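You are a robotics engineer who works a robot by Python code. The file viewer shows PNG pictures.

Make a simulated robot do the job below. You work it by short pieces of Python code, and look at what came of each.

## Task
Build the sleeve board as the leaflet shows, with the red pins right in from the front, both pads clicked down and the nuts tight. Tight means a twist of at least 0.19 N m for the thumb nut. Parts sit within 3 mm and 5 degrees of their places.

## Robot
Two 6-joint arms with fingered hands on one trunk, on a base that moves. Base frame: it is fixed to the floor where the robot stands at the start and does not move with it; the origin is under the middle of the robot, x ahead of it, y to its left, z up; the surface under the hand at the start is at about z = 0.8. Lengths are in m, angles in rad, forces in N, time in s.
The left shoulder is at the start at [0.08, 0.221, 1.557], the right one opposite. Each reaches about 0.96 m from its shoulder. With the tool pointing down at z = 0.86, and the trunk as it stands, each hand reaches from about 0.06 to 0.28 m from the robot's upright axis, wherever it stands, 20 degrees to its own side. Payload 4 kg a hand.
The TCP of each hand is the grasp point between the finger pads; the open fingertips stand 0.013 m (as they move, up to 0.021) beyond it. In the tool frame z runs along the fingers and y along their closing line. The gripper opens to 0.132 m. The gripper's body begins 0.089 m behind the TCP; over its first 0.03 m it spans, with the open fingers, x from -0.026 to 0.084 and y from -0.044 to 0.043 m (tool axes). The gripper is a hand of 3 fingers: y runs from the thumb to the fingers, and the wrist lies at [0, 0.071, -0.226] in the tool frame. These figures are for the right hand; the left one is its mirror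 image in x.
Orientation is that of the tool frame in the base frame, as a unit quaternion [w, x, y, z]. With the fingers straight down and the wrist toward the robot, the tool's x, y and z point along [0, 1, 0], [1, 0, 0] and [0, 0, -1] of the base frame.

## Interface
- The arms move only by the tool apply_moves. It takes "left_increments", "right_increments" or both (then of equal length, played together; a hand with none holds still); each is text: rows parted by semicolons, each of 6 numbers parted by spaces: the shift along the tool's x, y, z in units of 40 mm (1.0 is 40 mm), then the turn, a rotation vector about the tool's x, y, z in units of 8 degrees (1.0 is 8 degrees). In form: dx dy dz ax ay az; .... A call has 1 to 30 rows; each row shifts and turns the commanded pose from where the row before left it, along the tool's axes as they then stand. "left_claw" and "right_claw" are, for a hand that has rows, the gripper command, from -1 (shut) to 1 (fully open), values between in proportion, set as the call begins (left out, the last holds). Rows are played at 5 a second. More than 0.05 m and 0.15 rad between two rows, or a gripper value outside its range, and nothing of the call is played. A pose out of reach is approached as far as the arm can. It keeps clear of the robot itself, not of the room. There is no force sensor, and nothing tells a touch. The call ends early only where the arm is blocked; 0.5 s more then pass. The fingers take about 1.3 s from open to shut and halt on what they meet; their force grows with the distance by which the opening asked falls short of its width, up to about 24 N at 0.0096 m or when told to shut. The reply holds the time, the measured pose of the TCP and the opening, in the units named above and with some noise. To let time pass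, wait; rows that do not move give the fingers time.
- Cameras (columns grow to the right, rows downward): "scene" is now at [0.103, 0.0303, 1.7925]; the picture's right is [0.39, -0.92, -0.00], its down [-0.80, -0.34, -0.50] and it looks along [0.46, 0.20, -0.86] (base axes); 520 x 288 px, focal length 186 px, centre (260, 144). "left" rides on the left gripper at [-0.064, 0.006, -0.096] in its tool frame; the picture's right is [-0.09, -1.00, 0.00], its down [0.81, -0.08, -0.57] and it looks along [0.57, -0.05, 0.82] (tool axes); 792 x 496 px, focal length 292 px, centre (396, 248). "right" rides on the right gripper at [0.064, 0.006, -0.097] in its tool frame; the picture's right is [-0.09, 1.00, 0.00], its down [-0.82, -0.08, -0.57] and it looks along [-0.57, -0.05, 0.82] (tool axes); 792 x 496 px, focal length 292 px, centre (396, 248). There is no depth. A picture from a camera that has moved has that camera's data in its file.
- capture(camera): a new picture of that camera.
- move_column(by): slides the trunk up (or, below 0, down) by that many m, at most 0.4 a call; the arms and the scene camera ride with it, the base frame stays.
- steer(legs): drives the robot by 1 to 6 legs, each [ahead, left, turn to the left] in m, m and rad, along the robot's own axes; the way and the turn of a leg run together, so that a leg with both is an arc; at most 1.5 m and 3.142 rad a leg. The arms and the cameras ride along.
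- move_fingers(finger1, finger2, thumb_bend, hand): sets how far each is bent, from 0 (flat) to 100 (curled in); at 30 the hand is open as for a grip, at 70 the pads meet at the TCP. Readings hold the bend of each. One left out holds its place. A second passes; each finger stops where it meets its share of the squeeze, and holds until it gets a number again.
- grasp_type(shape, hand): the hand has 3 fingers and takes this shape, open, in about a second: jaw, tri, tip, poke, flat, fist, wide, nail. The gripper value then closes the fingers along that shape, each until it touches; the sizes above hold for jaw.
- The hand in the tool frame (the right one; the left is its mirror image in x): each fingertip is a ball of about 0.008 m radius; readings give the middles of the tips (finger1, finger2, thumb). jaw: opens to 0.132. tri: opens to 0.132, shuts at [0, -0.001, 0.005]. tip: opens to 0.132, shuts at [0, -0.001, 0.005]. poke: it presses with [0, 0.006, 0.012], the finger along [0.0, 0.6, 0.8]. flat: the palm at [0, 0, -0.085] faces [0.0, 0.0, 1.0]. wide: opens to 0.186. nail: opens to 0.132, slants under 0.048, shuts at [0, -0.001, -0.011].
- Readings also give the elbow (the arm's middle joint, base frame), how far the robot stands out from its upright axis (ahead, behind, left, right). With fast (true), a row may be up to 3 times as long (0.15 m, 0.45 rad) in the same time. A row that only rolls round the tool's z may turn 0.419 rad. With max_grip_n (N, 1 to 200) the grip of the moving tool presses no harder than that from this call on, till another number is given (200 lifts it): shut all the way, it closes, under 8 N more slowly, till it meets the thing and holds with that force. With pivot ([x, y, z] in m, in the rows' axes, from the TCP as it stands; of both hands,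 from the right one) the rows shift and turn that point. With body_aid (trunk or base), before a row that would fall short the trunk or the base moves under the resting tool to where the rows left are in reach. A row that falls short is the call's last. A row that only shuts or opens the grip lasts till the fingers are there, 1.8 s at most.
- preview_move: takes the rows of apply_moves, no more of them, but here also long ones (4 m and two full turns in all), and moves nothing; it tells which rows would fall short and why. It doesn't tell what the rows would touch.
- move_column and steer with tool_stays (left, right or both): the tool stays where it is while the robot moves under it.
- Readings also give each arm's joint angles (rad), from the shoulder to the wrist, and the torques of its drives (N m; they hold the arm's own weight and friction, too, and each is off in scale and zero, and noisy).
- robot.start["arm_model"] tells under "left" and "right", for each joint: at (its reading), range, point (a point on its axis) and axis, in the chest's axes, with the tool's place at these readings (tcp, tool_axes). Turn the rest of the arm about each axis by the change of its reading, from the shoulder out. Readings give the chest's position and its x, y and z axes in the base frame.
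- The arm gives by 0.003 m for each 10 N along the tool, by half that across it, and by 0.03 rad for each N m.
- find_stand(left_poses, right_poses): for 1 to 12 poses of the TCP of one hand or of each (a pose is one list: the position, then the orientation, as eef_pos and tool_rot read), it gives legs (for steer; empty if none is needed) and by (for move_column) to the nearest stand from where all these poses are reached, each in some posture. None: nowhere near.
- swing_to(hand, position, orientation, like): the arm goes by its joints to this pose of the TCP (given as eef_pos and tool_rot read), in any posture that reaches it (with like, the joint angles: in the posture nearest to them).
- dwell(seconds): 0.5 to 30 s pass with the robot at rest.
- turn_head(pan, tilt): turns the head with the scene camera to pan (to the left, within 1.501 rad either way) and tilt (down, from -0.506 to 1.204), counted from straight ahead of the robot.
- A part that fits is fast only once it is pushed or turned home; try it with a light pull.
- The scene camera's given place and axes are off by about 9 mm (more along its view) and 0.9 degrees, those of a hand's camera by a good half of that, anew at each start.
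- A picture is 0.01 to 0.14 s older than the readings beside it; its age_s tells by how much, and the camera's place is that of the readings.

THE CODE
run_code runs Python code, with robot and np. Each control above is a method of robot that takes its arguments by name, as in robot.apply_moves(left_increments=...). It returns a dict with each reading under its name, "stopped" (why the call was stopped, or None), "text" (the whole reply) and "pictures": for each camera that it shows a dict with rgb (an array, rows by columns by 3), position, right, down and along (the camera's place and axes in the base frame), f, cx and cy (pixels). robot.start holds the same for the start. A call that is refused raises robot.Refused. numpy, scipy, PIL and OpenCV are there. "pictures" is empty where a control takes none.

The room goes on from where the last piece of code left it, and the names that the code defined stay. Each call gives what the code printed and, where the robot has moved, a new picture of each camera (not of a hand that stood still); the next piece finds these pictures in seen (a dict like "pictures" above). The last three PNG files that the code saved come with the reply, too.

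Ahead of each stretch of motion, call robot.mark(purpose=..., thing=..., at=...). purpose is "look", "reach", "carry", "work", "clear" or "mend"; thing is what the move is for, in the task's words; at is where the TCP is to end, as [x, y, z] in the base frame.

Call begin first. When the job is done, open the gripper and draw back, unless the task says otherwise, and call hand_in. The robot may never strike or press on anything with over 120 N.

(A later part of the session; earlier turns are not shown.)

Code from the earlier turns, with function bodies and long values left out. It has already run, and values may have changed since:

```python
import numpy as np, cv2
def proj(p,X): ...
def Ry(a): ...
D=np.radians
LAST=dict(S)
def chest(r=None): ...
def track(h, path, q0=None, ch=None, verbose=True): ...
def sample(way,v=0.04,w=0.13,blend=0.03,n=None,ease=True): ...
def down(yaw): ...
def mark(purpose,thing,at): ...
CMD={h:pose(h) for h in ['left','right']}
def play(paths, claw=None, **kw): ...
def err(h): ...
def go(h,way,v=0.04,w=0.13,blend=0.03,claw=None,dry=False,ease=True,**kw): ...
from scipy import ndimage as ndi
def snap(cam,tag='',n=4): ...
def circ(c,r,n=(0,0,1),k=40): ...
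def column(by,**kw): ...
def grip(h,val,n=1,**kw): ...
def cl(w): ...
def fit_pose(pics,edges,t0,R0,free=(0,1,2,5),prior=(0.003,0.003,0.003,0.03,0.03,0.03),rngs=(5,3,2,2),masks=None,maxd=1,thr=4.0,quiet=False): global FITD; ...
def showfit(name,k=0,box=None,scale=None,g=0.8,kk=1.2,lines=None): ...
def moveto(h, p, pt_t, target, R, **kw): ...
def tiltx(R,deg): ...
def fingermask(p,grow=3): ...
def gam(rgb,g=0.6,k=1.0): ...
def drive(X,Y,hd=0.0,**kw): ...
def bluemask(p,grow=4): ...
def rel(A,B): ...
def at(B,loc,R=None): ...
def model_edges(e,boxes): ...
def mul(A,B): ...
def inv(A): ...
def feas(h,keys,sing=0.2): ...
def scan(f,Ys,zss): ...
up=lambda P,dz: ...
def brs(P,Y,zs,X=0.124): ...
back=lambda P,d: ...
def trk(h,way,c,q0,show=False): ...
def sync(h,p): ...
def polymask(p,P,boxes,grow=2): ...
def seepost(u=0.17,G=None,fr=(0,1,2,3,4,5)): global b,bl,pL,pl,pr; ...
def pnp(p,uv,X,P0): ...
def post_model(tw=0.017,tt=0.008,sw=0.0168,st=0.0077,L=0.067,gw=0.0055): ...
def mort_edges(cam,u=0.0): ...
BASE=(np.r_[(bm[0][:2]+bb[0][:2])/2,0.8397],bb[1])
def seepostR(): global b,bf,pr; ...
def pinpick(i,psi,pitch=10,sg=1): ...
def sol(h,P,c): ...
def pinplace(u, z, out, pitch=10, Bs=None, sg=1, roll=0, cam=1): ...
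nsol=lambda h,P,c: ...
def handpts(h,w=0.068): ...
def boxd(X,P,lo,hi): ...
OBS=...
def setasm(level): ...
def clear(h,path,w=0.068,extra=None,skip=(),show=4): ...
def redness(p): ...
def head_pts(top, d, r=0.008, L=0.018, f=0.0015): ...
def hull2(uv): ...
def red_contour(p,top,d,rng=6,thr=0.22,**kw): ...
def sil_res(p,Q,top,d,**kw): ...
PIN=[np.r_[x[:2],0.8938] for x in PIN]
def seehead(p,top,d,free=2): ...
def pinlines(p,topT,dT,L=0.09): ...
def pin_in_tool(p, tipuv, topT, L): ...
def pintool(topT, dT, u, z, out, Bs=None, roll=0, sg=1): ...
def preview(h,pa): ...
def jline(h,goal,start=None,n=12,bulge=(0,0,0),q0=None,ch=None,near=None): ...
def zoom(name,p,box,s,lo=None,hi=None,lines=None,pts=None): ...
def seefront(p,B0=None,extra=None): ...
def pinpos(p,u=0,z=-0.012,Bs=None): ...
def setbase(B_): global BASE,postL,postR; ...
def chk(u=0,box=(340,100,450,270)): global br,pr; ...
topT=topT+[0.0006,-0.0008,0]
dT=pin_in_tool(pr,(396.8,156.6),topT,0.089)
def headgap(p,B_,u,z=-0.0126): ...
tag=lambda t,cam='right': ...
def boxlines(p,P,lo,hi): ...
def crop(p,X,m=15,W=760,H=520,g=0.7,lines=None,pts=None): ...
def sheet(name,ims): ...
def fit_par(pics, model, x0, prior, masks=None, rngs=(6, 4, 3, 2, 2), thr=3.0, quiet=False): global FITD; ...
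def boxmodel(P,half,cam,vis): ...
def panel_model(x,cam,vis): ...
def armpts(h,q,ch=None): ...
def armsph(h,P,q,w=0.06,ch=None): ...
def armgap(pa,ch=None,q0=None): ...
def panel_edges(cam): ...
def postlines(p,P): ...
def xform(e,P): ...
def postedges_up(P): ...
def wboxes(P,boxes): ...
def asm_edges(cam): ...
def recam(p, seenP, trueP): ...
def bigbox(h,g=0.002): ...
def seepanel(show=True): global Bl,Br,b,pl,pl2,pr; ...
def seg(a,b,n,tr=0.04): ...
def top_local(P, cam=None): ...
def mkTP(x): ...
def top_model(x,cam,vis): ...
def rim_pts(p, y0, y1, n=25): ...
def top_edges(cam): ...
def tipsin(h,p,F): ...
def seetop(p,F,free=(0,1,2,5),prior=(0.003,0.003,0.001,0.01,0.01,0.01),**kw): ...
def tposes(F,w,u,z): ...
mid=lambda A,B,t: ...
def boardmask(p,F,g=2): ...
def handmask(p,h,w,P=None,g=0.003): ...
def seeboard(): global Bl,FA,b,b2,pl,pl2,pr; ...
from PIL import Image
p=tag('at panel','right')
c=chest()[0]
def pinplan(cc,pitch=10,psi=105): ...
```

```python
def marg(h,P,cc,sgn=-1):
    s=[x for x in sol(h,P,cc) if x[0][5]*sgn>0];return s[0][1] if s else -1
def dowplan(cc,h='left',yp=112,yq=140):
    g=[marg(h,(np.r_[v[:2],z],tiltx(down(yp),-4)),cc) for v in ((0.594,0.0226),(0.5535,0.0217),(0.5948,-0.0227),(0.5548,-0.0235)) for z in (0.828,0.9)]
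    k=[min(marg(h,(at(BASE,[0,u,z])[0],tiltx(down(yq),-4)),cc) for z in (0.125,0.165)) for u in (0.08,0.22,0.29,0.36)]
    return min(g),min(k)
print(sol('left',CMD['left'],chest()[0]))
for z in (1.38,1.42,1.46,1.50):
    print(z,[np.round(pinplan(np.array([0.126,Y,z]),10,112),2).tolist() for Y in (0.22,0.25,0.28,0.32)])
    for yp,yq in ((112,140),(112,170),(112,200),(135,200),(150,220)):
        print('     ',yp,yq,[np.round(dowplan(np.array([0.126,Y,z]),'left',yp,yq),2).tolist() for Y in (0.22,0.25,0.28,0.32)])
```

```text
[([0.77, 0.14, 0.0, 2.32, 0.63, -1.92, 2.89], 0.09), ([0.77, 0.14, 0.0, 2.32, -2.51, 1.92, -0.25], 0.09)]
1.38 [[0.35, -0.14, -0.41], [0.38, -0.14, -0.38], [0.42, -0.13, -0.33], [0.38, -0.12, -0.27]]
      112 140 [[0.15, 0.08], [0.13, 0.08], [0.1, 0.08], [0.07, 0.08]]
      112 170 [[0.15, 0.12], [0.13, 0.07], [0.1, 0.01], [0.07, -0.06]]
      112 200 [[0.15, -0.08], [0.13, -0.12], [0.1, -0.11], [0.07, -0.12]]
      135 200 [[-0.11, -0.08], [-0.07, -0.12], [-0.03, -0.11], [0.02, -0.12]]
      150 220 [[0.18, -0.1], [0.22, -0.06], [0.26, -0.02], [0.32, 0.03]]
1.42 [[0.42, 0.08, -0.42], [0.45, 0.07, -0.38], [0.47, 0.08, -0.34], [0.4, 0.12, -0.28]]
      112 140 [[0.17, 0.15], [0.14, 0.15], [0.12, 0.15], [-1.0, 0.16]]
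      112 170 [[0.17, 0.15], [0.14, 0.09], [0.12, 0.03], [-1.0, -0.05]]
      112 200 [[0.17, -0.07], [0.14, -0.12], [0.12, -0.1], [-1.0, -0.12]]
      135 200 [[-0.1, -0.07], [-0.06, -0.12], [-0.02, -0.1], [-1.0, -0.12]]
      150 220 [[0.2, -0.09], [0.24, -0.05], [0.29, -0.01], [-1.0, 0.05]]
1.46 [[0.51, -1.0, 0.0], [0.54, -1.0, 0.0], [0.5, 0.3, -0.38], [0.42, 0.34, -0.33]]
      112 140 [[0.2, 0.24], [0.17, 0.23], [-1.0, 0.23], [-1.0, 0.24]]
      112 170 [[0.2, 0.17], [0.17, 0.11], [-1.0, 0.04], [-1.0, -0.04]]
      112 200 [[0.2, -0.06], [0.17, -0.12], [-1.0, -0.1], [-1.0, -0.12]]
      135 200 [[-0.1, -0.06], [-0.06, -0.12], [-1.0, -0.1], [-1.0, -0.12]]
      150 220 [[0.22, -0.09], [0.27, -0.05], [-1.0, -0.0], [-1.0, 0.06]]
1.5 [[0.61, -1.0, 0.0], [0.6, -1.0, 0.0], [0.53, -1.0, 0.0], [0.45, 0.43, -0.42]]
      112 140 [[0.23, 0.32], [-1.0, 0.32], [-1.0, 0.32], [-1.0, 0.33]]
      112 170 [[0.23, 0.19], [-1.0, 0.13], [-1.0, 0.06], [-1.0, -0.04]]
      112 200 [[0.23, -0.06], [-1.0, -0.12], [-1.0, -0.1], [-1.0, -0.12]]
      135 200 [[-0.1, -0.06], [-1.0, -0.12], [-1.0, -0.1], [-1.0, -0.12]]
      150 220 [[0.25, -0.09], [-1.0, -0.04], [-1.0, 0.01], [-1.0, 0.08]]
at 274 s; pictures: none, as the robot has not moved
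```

```python
cc=np.array([0.126,0.255,1.44])
print(pinplan(cc,10,112))
for u in (0,0.17):
    for out in (0.08,0): print(' hole',u,out,nsol('right',pintool(topT,dT,u,0.097,out),cc))
for yp in (90,112,135,160,180,200,225):
    print(yp,[nsol('left',(np.r_[v[:2],0.828],tiltx(down(yp),-4)),cc) for v in ((0.594,0.0226),(0.5948,-0.0227))])
for yq in (120,140,170,200,230,260):
    print(yq,[nsol('left',(at(BASE,[0,u,0.135])[0],tiltx(down(yq),-4)),cc) for u in (0.08,0.36)])
print(robot.start['arm_model']['left'])
```

```text
(0.5, 0.18, -0.39)
 hole 0 0.08 [([-1.29, -0.09, 0.0, 1.45, -1.78, -0.59, -2.8], 0.2)]
 hole 0 0 [([-1.08, -0.0, 0.0, 1.36, -1.94, -0.39, -2.67], 0.33)]
 hole 0.17 0.08 [([-1.39, 0.44, 0.0, 0.75, -1.93, -0.73, -2.58], 0.42)]
 hole 0.17 0 [([-1.24, 0.55, 0.0, 0.56, -2.15, -0.64, -2.37], 0.52)]
90 [[([-0.79, 0.53, 0.0, 0.91, 0.51, -1.03, 2.19], 0.81)], [([-0.84, 0.69, 0.0, 0.63, 0.52, -0.9, 2.17], 0.6)]]
112 [[([-0.82, 0.49, 0.0, 0.99, 0.27, -0.89, 2.67], 0.33)], [([-0.87, 0.63, 0.0, 0.74, 0.26, -0.78, 2.7], 0.3)]]
135 [[([-0.86, 0.48, 0.0, 1.0, -0.06, -0.85, -3.04], -0.04)], [([-0.91, 0.62, 0.0, 0.75, -0.11, -0.76, -2.96], 0.04)]]
160 [[([-0.9, 0.5, 0.0, 0.96, -0.39, -0.95, -2.44], 0.56)], [([-0.95, 0.67, 0.0, 0.68, -0.46, -0.86, -2.32], 0.64)]]
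180 [[([-0.93, 0.56, 0.0, 0.87, -0.56, -1.09, -2.03], 0.84)], [([-0.97, 0.76, 0.0, 0.51, -0.63, -0.98, -1.89], 0.48)]]
200 [[([-0.94, 0.63, 0.0, 0.74, -0.64, -1.25, -1.68], 0.71)], []]
225 [[([-0.95, 0.79, 0.0, 0.45, -0.63, -1.4, -1.25], 0.42)], []]
120 [[([0.18, 0.2, 0.0, 1.84, 0.6, -1.76, 2.12], 0.24)], [([0.7, 0.51, 0.0, 1.37, 0.67, -1.93, 1.62], 0.08)]]
140 [[([0.16, 0.16, 0.0, 1.9, 0.46, -1.61, 2.41], 0.4)], [([0.7, 0.46, 0.0, 1.46, 0.63, -1.75, 1.92], 0.25)]]
170 [[([0.1, 0.12, 0.0, 1.95, 0.16, -1.46, 2.9], 0.1)], [([0.68, 0.39, 0.0, 1.57, 0.46, -1.52, 2.37], 0.49)]]
200 [[([0.03, 0.12, 0.0, 1.95, -0.19, -1.47, -2.86], 0.14)], [([0.63, 0.35, 0.0, 1.63, 0.17, -1.37, 2.88], 0.12)]]
230 [[([-0.03, 0.16, 0.0, 1.89, -0.48, -1.63, -2.37], 0.38)], [([0.57, 0.35, 0.0, 1.63, -0.18, -1.37, -2.86], 0.14)]]
260 [[([-0.05, 0.23, 0.0, 1.81, -0.66, -1.87, -1.95], 0.13)], [([0.52, 0.39, 0.0, 1.56, -0.47, -1.52, -2.35], 0.48)]]
{'at': [0.0, 0.25866, 0.0, 1.47166, 0.0, -1.92632, 0.0], 'range': [[-1.8675, 1.8675], [-1.15192, 2.16421], [0.0, 0.0], [0.03491, 2.56563], [-2.86234, 2.86234], [-2.00713, 2.00713], [-3.00197, 3.00197]], 'point': [[0.075, 0.2195, 0.1042], [0.0753, 0.2196, 0.0005], [0.1044, 0.2197, -0.1081], [0.2089, 0.2199, -0.3519], [0.3231, 0.2199, -0.3716], [0.5526, 0.2199, -0.334], [0.5392, 0.2199, -0.4027]], 'axis': [[-0.003, -0.0008, 1.0], [0.0, -1.0, -0.0008], [0.0, 0.0, 0.0], [0.0, -1.0, -0.0008], [-0.9868, 0.0001, -0.1619], [0.0, -1.0, -0.0008], [0.1918, -0.0008, 0.9814]], 'slides': [False, False, False, False, False, False, False], 'tcp': [0.5999, 0.2201, -0.5656], 'tool_axes': [[0.0, 1.0, 0.0008], [0.8751, -0.0004, 0.4839], [0.4839, 0.0007, -0.8751]]}
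at 274 s; pictures: none, as the robot has not moved
```

```python
P=CMD['right']
mark('clear','top board',P[0]+[0,0,0.086])
play({'right':[up(P,0.003)]*3},{'right':cl(0.112)});print(LAST['right_grip_width']);err('right')
pr=snap('right','top board released',8)
b=seetop(pr,at(BASE,[0,0,0.110]),free=(0,1,2,3,4,5),prior=(0.002,0.002,0.002,0.03,0.02,0.01),rngs=(5,3,2,2));rel(b,at(BASE,[0,0,0.110]))
print(tipsin('right',pr,b))
```

```text
0.1105
right at [0.6559 0.5799 0.9416] meas-cmd mm [-0.1  0.8 -0.6] deg [-0.07  0.04 -0.11] w 0.1105 q [-0.869, 0.63, 0.0, 1.293, -0.686, -1.592, -2.506]
fit d mm [0.77 0.98 0.12] deg [-0.03  1.08 -0.07] n 221 inl 168 med 0.44 sd [0.22 0.19 0.34 2.1  7.91 0.9 ]
rel mm [0.8 1.  0.1] deg [-0.02  1.08 -0.07]
[[-64.1 143.1 -11.3]
 [-62.7 166.  -17.8]
 [ 65.2 152.4 -10.6]]
at 275 s; pictures: scene, right
```

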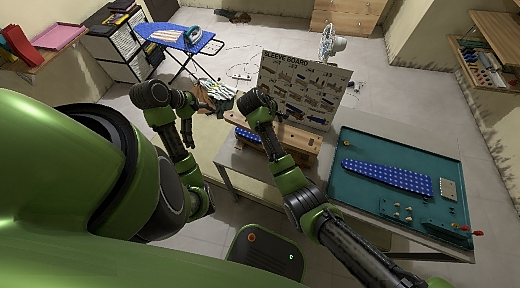

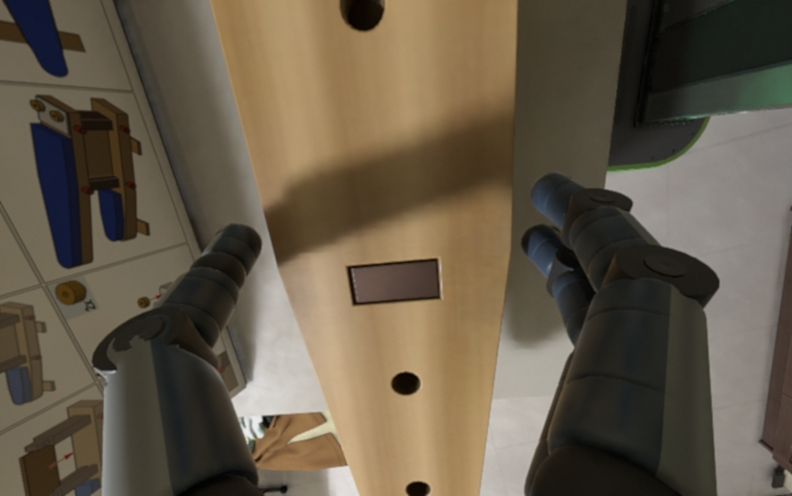

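```python
column(0.083,tool_stays='left');print(LAST['stopped'],chest()[0]);err('right');err('left')
pA=snap('right','over top board',8)
mark('reach','red pin',PIN[2])
drive(0.124,0.26,0.0,tool_stays='left');print(chest()[0])
pB=snap('right','over studs',8);pl=snap('left','watch pins',8)
sync('right',pB);print(CMD['left'][0],pl['tool'][0])
```

```text
None [0.1264 0.4202 1.4396]
right at [0.6556 0.5789 1.0246] meas-cmd mm [-0.3 -0.2 -0.6] deg [-0.07  0.04 -0.11] w 0.1106 q [-0.871, 0.632, 0.0, 1.293, -0.686, -1.593, -2.506]
left at [0.5143 0.8245 1.0152] meas-cmd mm [-0.7 -0.5  0.2] deg [-0.25 -0.08 -0.15] w 0.1569 q [0.785, -0.012, 0.0, 2.218, 0.602, -1.721, 2.737]
robot [0.1242 0.26  ] -0.46 None
left at [0.5161 0.8259 1.0152] meas-cmd mm [1.1 0.9 0.2] deg [-0.23  0.06 -0.32] w 0.1569 q [1.037, 0.295, 0.0, 1.822, 0.703, -1.778, 2.513]
right at [0.6558 0.421  1.0248] meas-cmd mm [-1.1  2.9 -0.4] deg [ 0.04  0.1  -0.03] w 0.1106 q [-0.869, 0.632, 0.0, 1.297, -0.686, -1.593, -2.508]
[0.126  0.2614 1.4377]
[0.515 0.825 1.015] [0.5164 0.8259 1.0152]
at 282 s; pictures: scene, right
```

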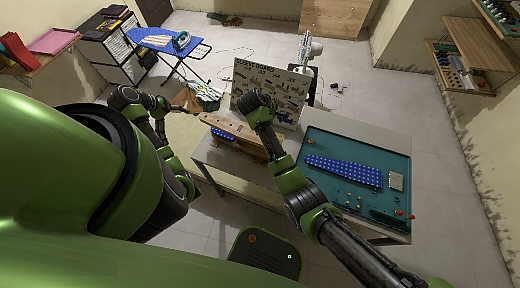

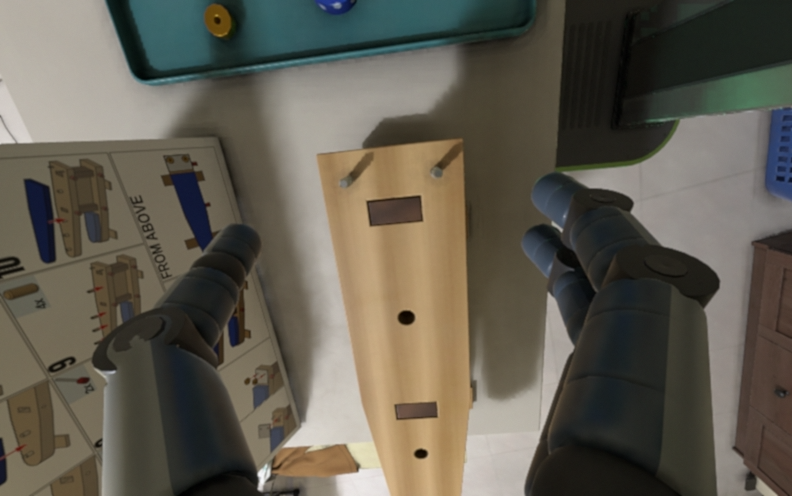

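```python
TB=at(BASE,[0,0,0.110])
bA=seetop(pA,TB,free=(0,1,2,5),rngs=(5,3,2,2));rel(bA,TB)
bB=seetop(pB,TB,free=(0,1,2,5),rngs=(6,3,2,2));rel(bB,TB);showfit('a.png',box=(300,120,500,496),scale=3)
zoom('b.png',pB,(315,130,475,235),9)
Image.fromarray(gam(pl['rgb'],0.7,1.2).astype(np.uint8)).resize((1584,992),Image.BICUBIC).save('c.png')
```

```text
fit d mm [ 0.04 -0.26 -0.11] deg [ 0.    0.   -0.14] n 355 inl 258 med 0.33 sd [0.13 0.21 0.26 0.77]
rel mm [ 0.  -0.3 -0.1] deg [ 0.    0.   -0.14]
fit d mm [-0.06  0.21 -0.01] deg [ 0.    0.   -0.08] n 355 inl 296 med 0.34 sd [0.11 0.12 0.25 0.97]
rel mm [-0.1  0.2 -0. ] deg [ 0.    0.   -0.08]
at 282 s; pictures: a.png, b.png, c.png
```

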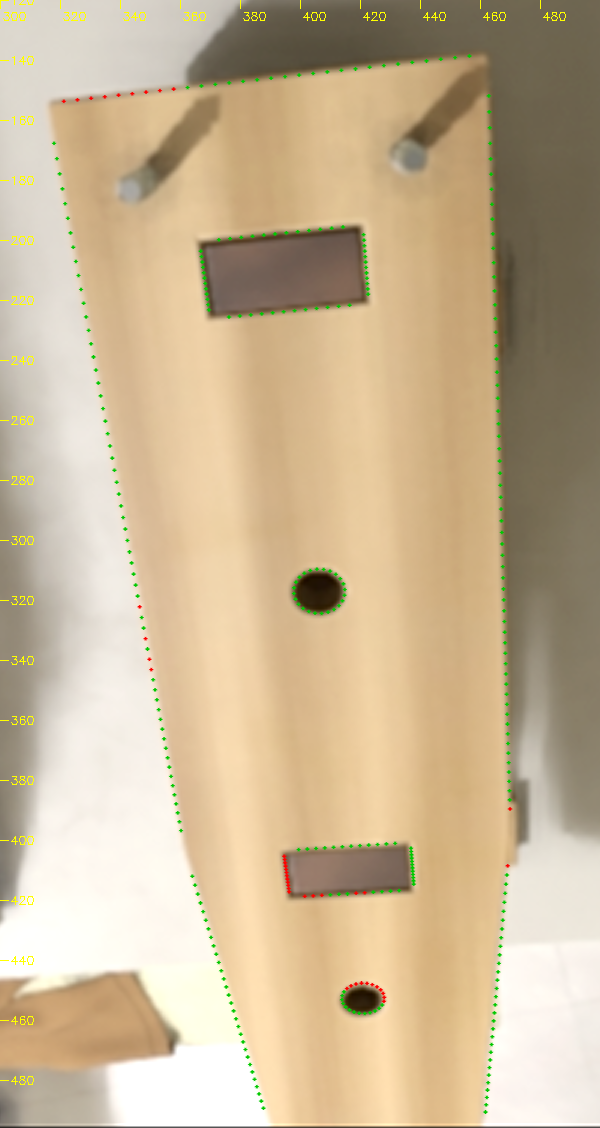

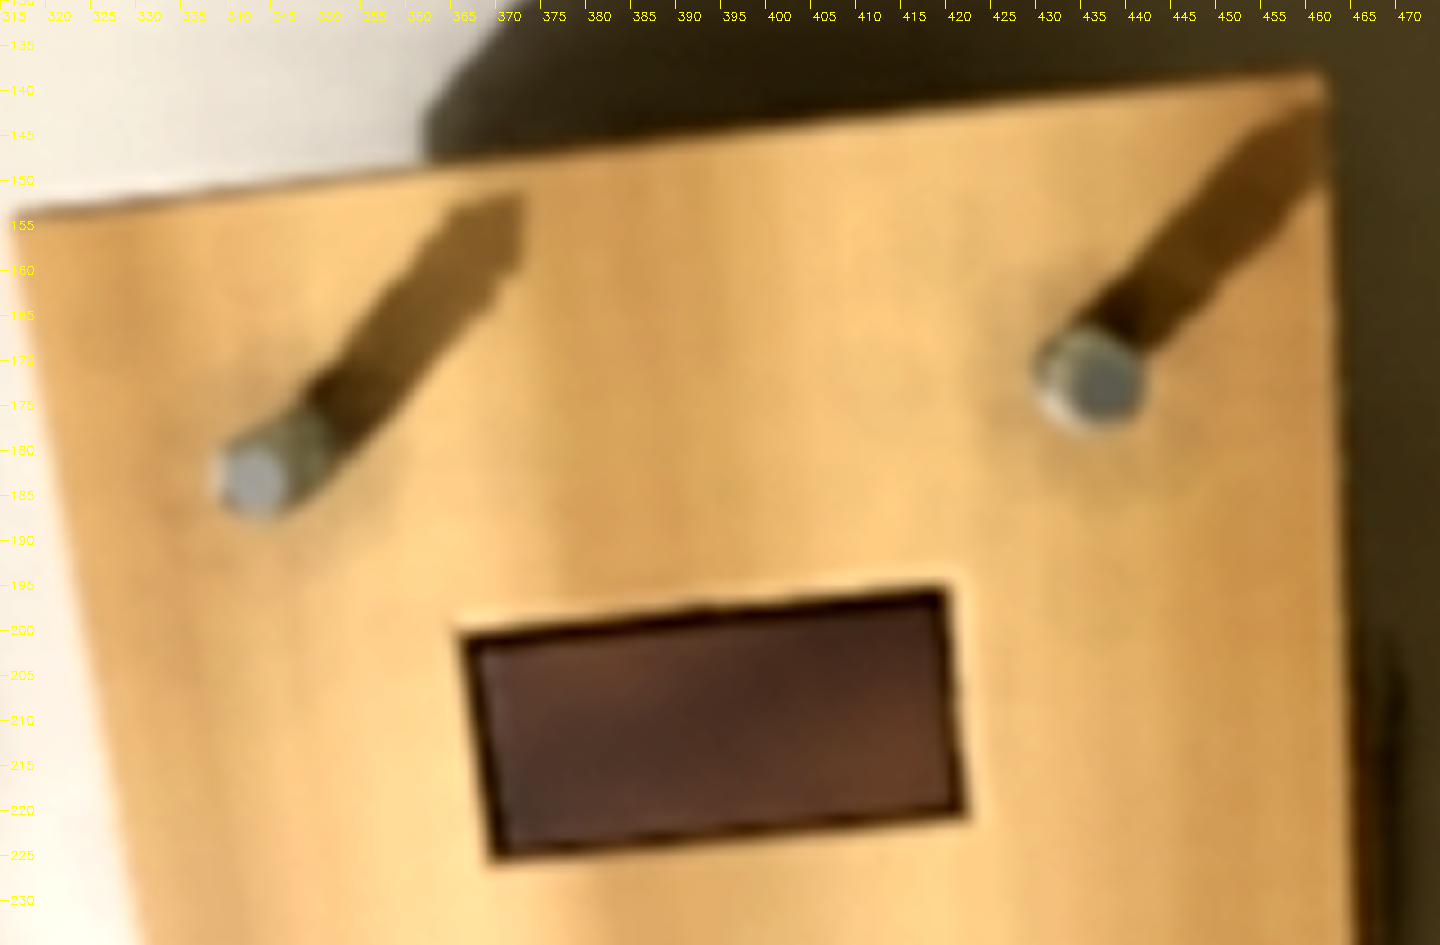

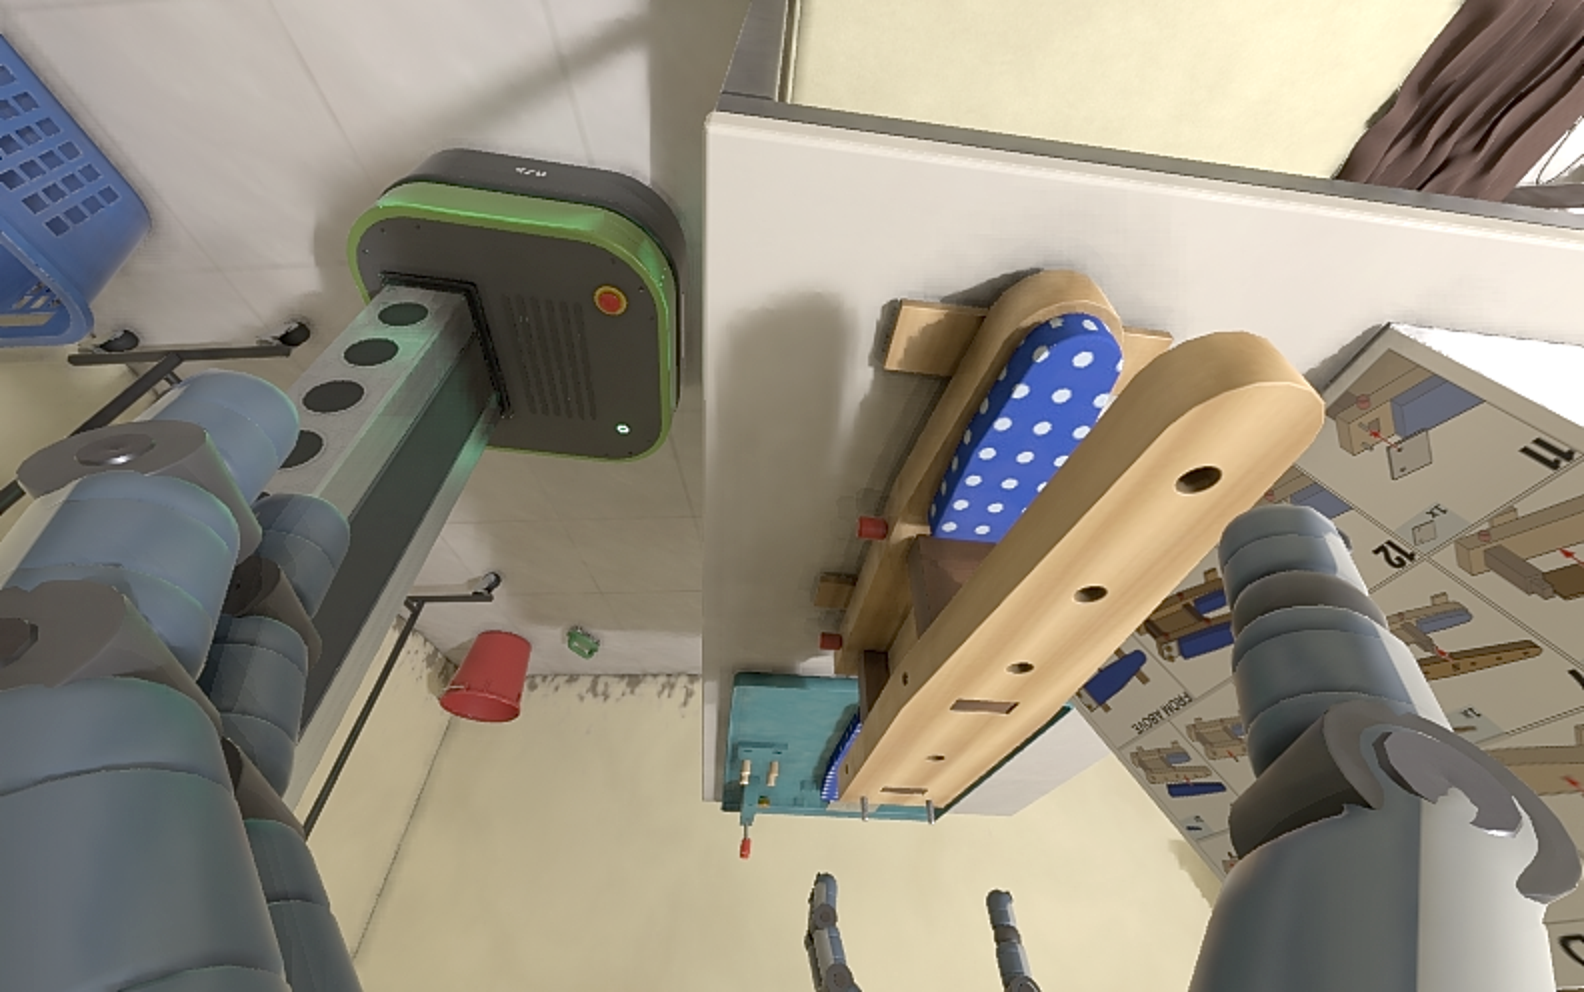

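```python
pk=pinpick(2,120,pitch=10);pre=up(pk,0.035)
way=jline('right',up(pk,0.075),bulge=(0,0,0.03))+[pre]
pa=sample([CMD['right']]+way,0.04,0.13,0.03);track('right',pa);clear('right',pa,w=0.05)
mark('reach','red pin',pk[0])
go('right',way,claw=cl(0.026),max_grip_n=8)
pr=snap('right','pre pin 3',8)
t2=seehead(pr,PIN[2],np.array([0,0,-1.]));t3=seehead(pr,PIN[3],np.array([0,0,-1.]))
```

```text
right n 18 unreach 0 min margin 0.25 max jump 0.13 end [ 0.48 -0.07  0.    2.   -0.24 -1.25 -2.52]
clear [('pin3', 20, 17.0, 10), ('pin2', 25, 17.0, 0), ('studs', 41, 0.0, 5), ('top', 59, 0.0, 5)]
right n 18 unreach 0 min margin 0.25 max jump 0.13 end [ 0.48 -0.07  0.    2.   -0.24 -1.25 -2.52]
right at [ 0.5735 -0.1644  0.9258] meas-cmd mm [1.3 0.9 1.1] deg [ 0.04  0.05 -0.22] w 0.0255 q [0.489, -0.082, 0.0, 2.014, -0.237, -1.255, -2.529]
head [ 0.5715 -0.1624  0.8938] 59 0.47
head [ 0.5723 -0.2024  0.8938] 66 0.41
at 286 s; pictures: scene, right
```

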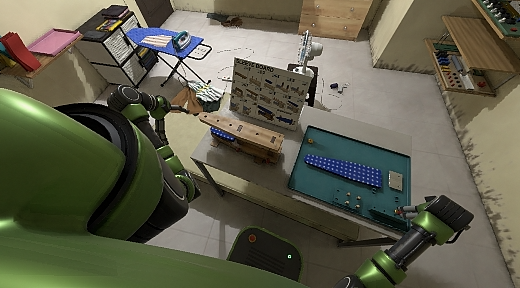

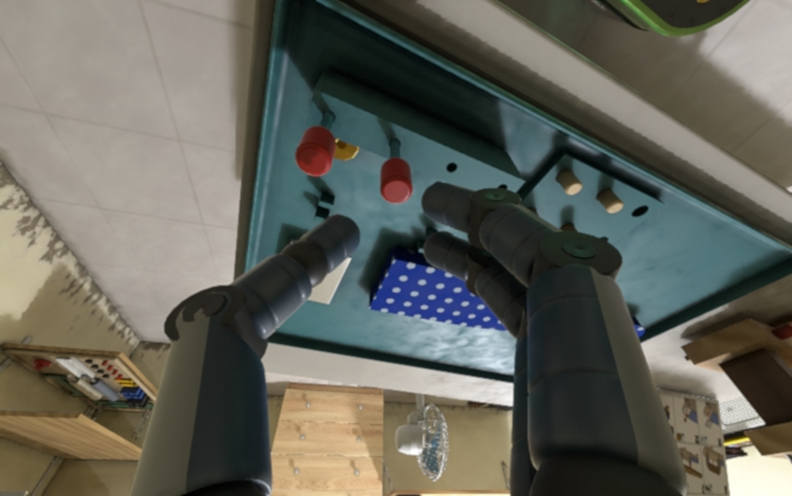

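```python
PIN[2]=t2;PIN[3]=t3
pk=pinpick(2,120,pitch=10)
Pn=moveto('right',pr,[0,0,0],pk[0],pk[1])
go('right',[Pn],v=0.015)
pr=snap('right','at pin 3',8)
t2=seehead(pr,PIN[2],np.array([0,0,-1.]),free=3)
tt,RR=pr['tool'];print('head grip point in tool mm',(RR.T@(t2-[0,0,0.0085]-tt)*1e3).round(1));print(LAST['right_fingertips'])
```

```text
right n 4 unreach 0 min margin 0.48 max jump 0.03 end [ 0.48 -0.1   0.    1.92 -0.25 -1.14 -2.5 ]
right at [ 0.571  -0.1658  0.8892] meas-cmd mm [ 0.3 -0.6  0.3] deg [ 0.07 -0.12  0.16] w 0.0255 q [0.492, -0.106, 0.0, 1.929, -0.241, -1.145, -2.513]
head [ 0.5784 -0.1604  0.8845] 56 0.35
head grip point in tool mm [-6.8  1.  14.5]
[[0.0129, 0.0208, 0.0044], [-0.0123, 0.0208, 0.0049], [0.0, -0.022, 0.004]]
at 287 s; pictures: scene, right
```

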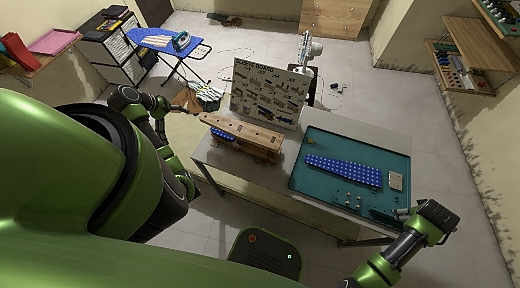

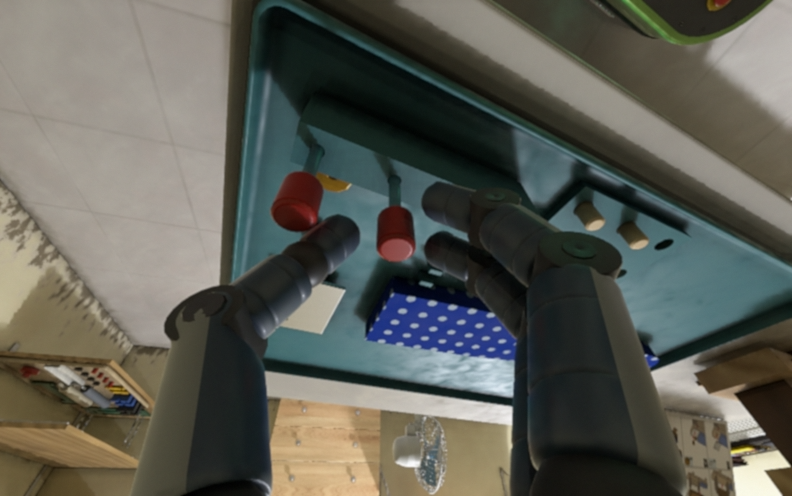

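```python
t2=seehead(pr,PIN[2],np.array([0,0,-1.]),free=2)
print('head grip point in tool mm',(RR.T@(t2-[0,0,0.0085]-tt)*1e3).round(1))
p0=tag('at pin 2');t1=seehead(p0,PIN[1],np.array([0,0,-1.]),free=2);print((p0['tool'][1].T@(t1-[0,0,0.0085]-p0['tool'][0])*1e3).round(1))
sheet('a.png',[crop(pr,t2,60),crop(p0,t1,60)])
```

```text
head [ 0.5717 -0.1631  0.8938] 60 0.35
head grip point in tool mm [-1.4  2.   4. ]
head [ 0.5703 -0.1233  0.8938] 56 0.53
[-0.5  2.9  3.9]
Traceback (most recent call last):
  File "code204", line 4, in <module>
    sheet('a.png',[crop(pr,t2,60),crop(p0,t1,60)])
                   ~~~~^^^^^^^^^^
  File "code158", line 15, in crop
    uv=proj(p,X);box=[int(round(x)) for x in (max(0,uv[:,0].min()-m),max(0,uv[:,1].min()-m),min(792,uv[:,0].max()+m),min(496,uv[:,1].max()+m))]
                                                    ~~^^^^^
IndexError: too many indices for array: array is 1-dimensional, but 2 were indexed
at 287 s; pictures: none, as the robot has not moved
```

```python
grip('right',cl(0.002),max_grip_n=8)
mark('carry','red pin',at(BASE,[-0.06,0,0.097])[0])
go('right',[up(CMD['right'],0.058)],v=0.02)
pr=snap('right','pin 3 lifted',8)
print(LAST['right_fingertips'])
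p0=tag('pin 2 lifted')
zoom('a.png',pr,(350,140,450,275),7,lines=pinlines(pr,topT,dT));zoom('b.png',p0,(350,140,450,275),7,lines=pinlines(p0,topT,dT))
```

```text
right w 0.0074 [[0.012, 0.0102, 0.0044], [-0.0119, 0.0118, 0.0044], [-0.0005, -0.0116, 0.0044]] [69.0, 68.0, 68.0] t 288.5
right n 4 unreach 0 min margin 0.46 max jump 0.06 end [ 0.48 -0.06  0.    2.06 -0.24 -1.31 -2.54]
right at [ 0.5714 -0.1639  0.9465] meas-cmd mm [ 0.6  1.3 -0.4] deg [ 0.07 -0.12  0.16] w 0.0073 q [0.49, -0.07, 0.0, 2.065, -0.227, -1.312, -2.555]
[[0.012, 0.0102, 0.0044], [-0.0119, 0.0118, 0.0044], [-0.0003, -0.0105, 0.0036]]
at 290 s; pictures: scene, right, a.png, b.png
```

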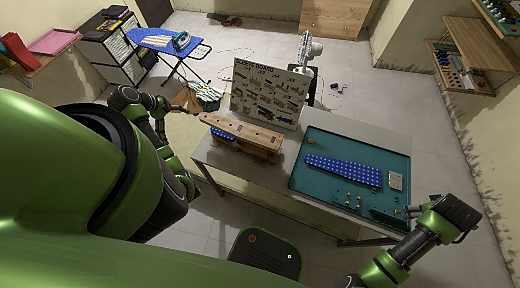

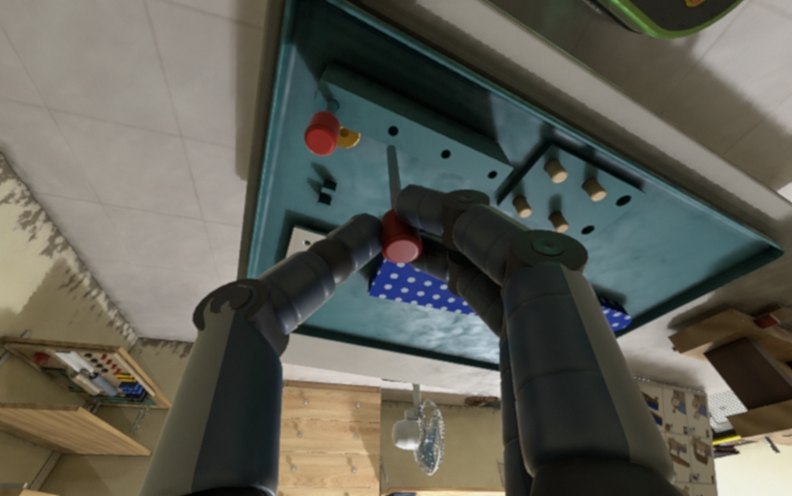

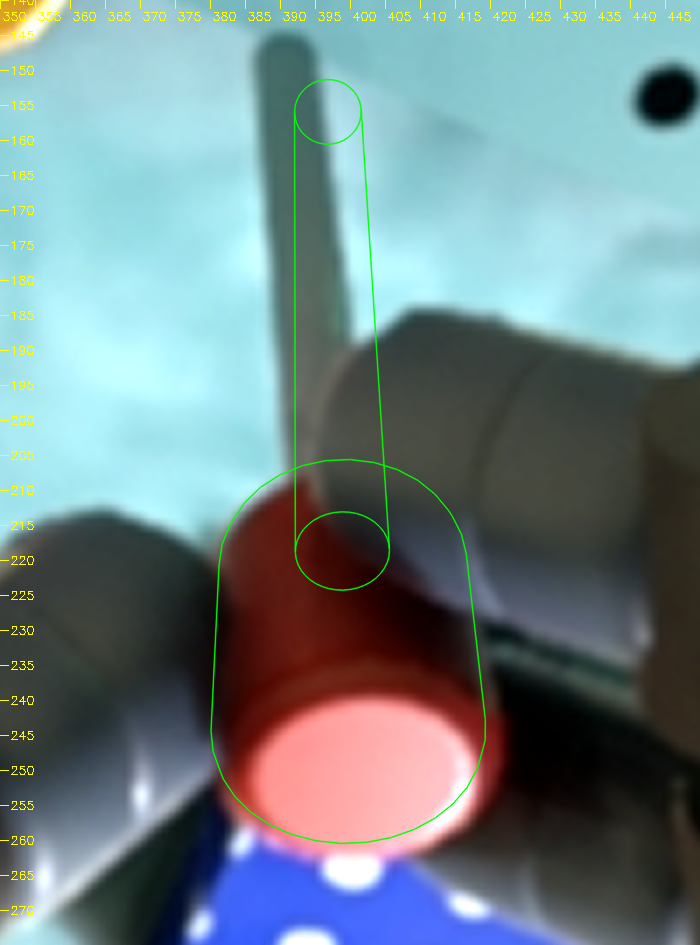

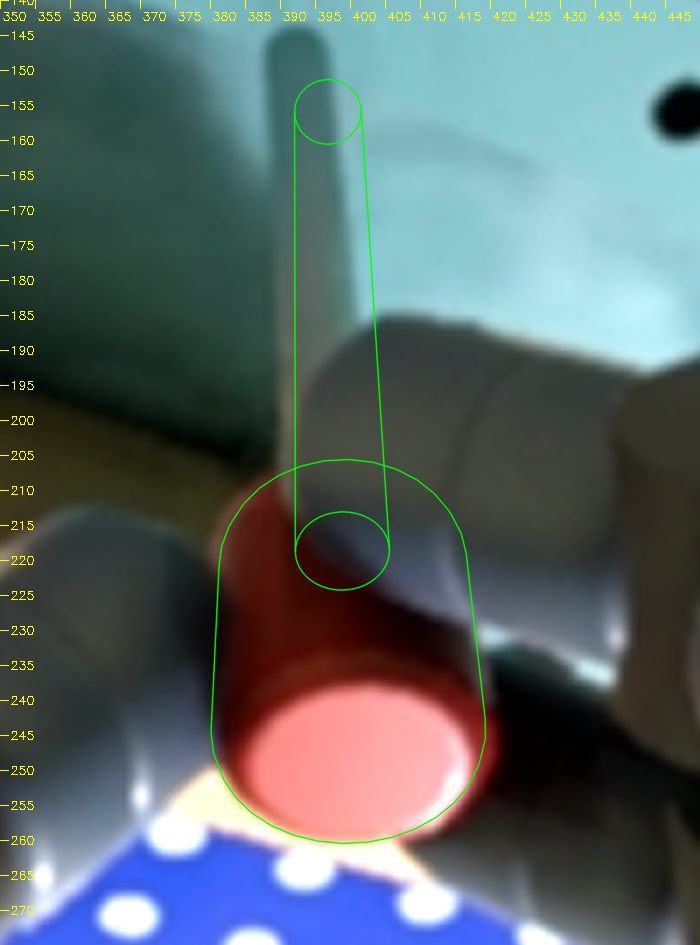

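```python
ZH=0.0973
topT=topT+[-0.0003,0.0003,-0.0005]
G=pintool(topT,dT,0,ZH,0.079);G0=pintool(topT,dT,0,ZH,0.11)
way=jline('right',G0,bulge=(-0.03,0,0.04))+[G]
pa=sample([CMD['right']]+way,0.04,0.13,0.03);o=track('right',pa)
ex_=np.array([np.r_[topT+dT*s,0.003] for s in (0.04,0.06,0.088)])
clear('right',pa,w=0.012,extra=ex_,show=6)
print(np.array([x[0] for x in o]).round(2))
armgap({'right':pa,'left':[CMD['left']]*len(pa)})
```

```text
right n 25 unreach 0 min margin 0.13 max jump 0.14 end [-1.29 -0.1   0.    1.46 -1.78 -0.58 -2.81]
clear [('pin2', -1, 0.0, 24), ('top', 8, 24.0, 24), ('post0', 28, 24.0, 24), ('studs', 32, 24.0, 24), ('ten0', 36, 24.0, 24), ('pin3', 38, 0.0, 23)]
[[ 0.45 -0.08  0.    2.08 -0.26 -1.31 -2.57]
 [ 0.39 -0.11  0.    2.11 -0.31 -1.3  -2.61]
 [ 0.31 -0.14  0.    2.15 -0.37 -1.29 -2.65]
 [ 0.22 -0.18  0.    2.19 -0.44 -1.28 -2.69]
 [ 0.12 -0.22  0.    2.22 -0.51 -1.26 -2.72]
 [ 0.02 -0.27  0.    2.24 -0.58 -1.24 -2.74]
 [-0.1  -0.31  0.    2.26 -0.66 -1.22 -2.74]
 [-0.22 -0.34  0.    2.27 -0.75 -1.21 -2.74]
 [-0.35 -0.38  0.    2.27 -0.83 -1.21 -2.73]
 [-0.48 -0.4   0.    2.27 -0.92 -1.21 -2.72]
 [-0.62 -0.41  0.    2.25 -1.   -1.23 -2.71]
 [-0.76 -0.42  0.    2.23 -1.08 -1.25 -2.7 ]
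 [-0.89 -0.41  0.    2.19 -1.14 -1.26 -2.71]
 [-1.   -0.4   0.    2.15 -1.2  -1.27 -2.72]
 [-1.11 -0.38  0.    2.1  -1.25 -1.27 -2.74]
 [-1.19 -0.35  0.    2.04 -1.3  -1.25 -2.77]
 [-1.27 -0.33  0.    1.98 -1.34 -1.22 -2.79]
 [-1.32 -0.3   0.    1.91 -1.38 -1.17 -2.82]
 [-1.36 -0.27  0.    1.84 -1.42 -1.11 -2.84]
 [-1.39 -0.23  0.    1.77 -1.46 -1.03 -2.86]
 [-1.4  -0.2   0.    1.7  -1.51 -0.95 -2.87]
 [-1.4  -0.17  0.    1.62 -1.58 -0.85 -2.87]
 [-1.39 -0.14  0.    1.54 -1.66 -0.74 -2.86]
 [-1.33 -0.11  0.    1.47 -1.76 -0.62 -2.82]
 [-1.29 -0.1   0.    1.46 -1.78 -0.58 -2.81]]
arm gap mm [322 322 322 322 322 322 322 322 322 322 302 277 254 234 217 204 191 182 176 172 168 160 152 155 162]
at 290 s; pictures: none, as the robot has not moved
```

```python
OBS.pop('pin2')
go('right',way)
pr=snap('right','pin 3 before hole',8);pl=snap('left','pin 3 before hole',8)
hole=lambda B_,u:circ(at(B_,[-0.045,u,ZH])[0],0.004,B_[1][:,0])
zoom('a.png',pr,(340,100,450,270),6,lines=[proj(pr,hole(BASE,0))]+pinlines(pr,topT,dT)[:1])
zoom('b.png',pl,(360,320,480,420),9,lines=[proj(pl,hole(BASE,0)),proj(pl,hole(BASE,0.17))])
```

```text
right n 25 unreach 0 min margin 0.13 max jump 0.14 end [-1.29 -0.1   0.    1.46 -1.78 -0.58 -2.81]
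right at [0.5173 0.4255 0.9388] meas-cmd mm [-0.6 -1.2  0.3] deg [ 0.15 -0.08  0.03] w 0.0057 q [-1.297, -0.106, 0.0, 1.475, -1.775, -0.59, -2.808]
at 296 s; pictures: scene, right, a.png, b.png
```

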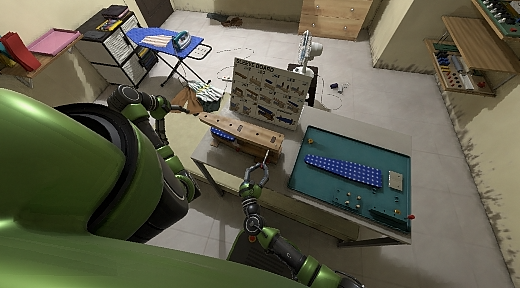

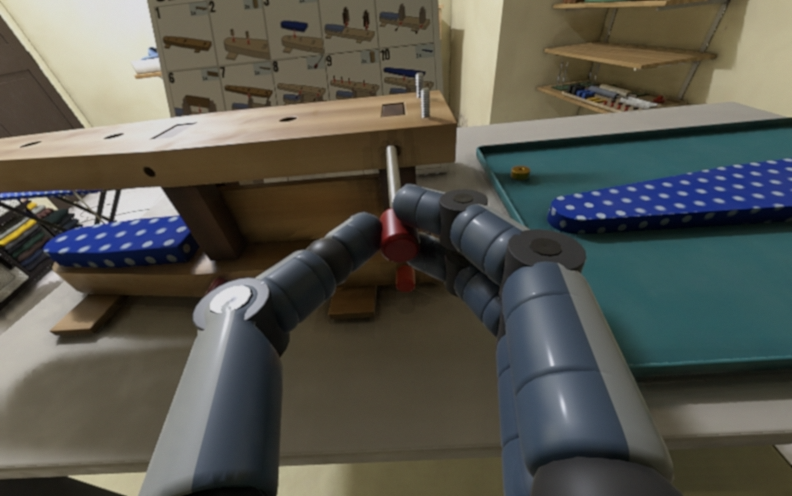

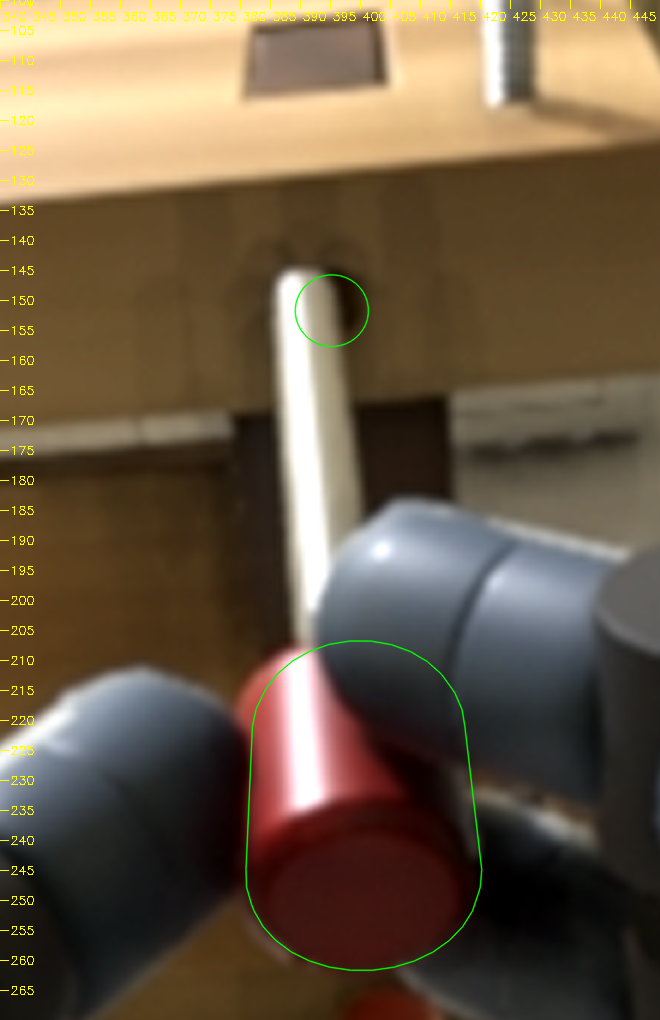

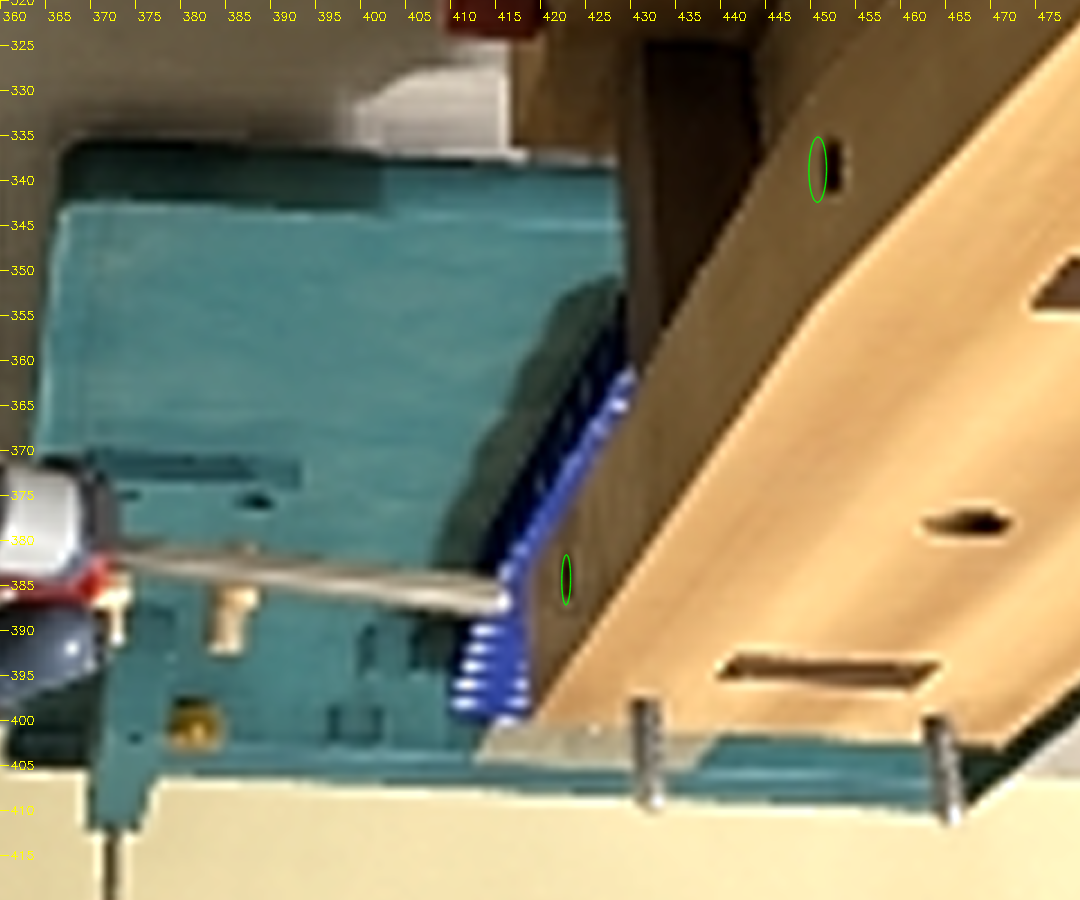

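```python
def seeTB(p,F=None,extra=None,**kw):
    F=F or TB;mk=fingermask(p,4)|bluemask(p)|ndi.binary_dilation(redness(p)>0.3,iterations=3)
    if extra is not None: mk|=extra
    b=fit_pose([p],top_edges,*F,free=(0,1,2,5),prior=(0.002,0.002,0.002,1,1,0.005),masks=[mk],thr=2.5,rngs=(4,3,2,2),**kw);rel(b,F);return b
ex=np.zeros((496,792),bool);ex[138:260,380:405]=True
b=seeTB(pr,extra=ex);showfit('a.png',box=(100,60,480,220),scale=4)
topT0=topT.copy()
dT=pin_in_tool(pr,(390.9,149.0),topT,0.089);print('dT',dT.round(4))
tt,RR=pr['tool'];tip=tt+RR@(topT+dT*0.089)
print('tip vs hole (kin)',(BASE[1].T@(tip-at(BASE,[-0.045,0,ZH])[0])*1e3).round(1),'fit',(b[1].T@(tip-at(b,[-0.045,0,-0.0125])[0])*1e3).round(1))
print('tip in left',proj(pl,tip),'hole',proj(pl,at(BASE,[-0.045,0,ZH])[0]))
zoom('b.png',pr,(375,132,415,168),24,lo=0,hi=140,lines=[proj(pr,circ(at(b,[-0.045,0,-0.0125])[0],0.004,b[1][:,0]))])
zoom('c.png',pl,(405,372,435,398),32,lo=20,hi=200)
```

```text
fit d mm [0.05 0.41 2.  ] deg [ 0.    0.   -0.01] n 464 inl 423 med 0.22 sd [0.41 0.12 0.12 1.61]
rel mm [0.  0.4 2. ] deg [ 0.    0.   -0.01]
dT [ 0.1432 -0.0388  0.9889]
tip vs hole (kin) [-10.7   2.2   6.2] fit [-10.8   1.8   4. ]
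tip in left [416.5312 387.7508] hole [422.8502 384.3592]
at 296 s; pictures: a.png, b.png, c.png
```

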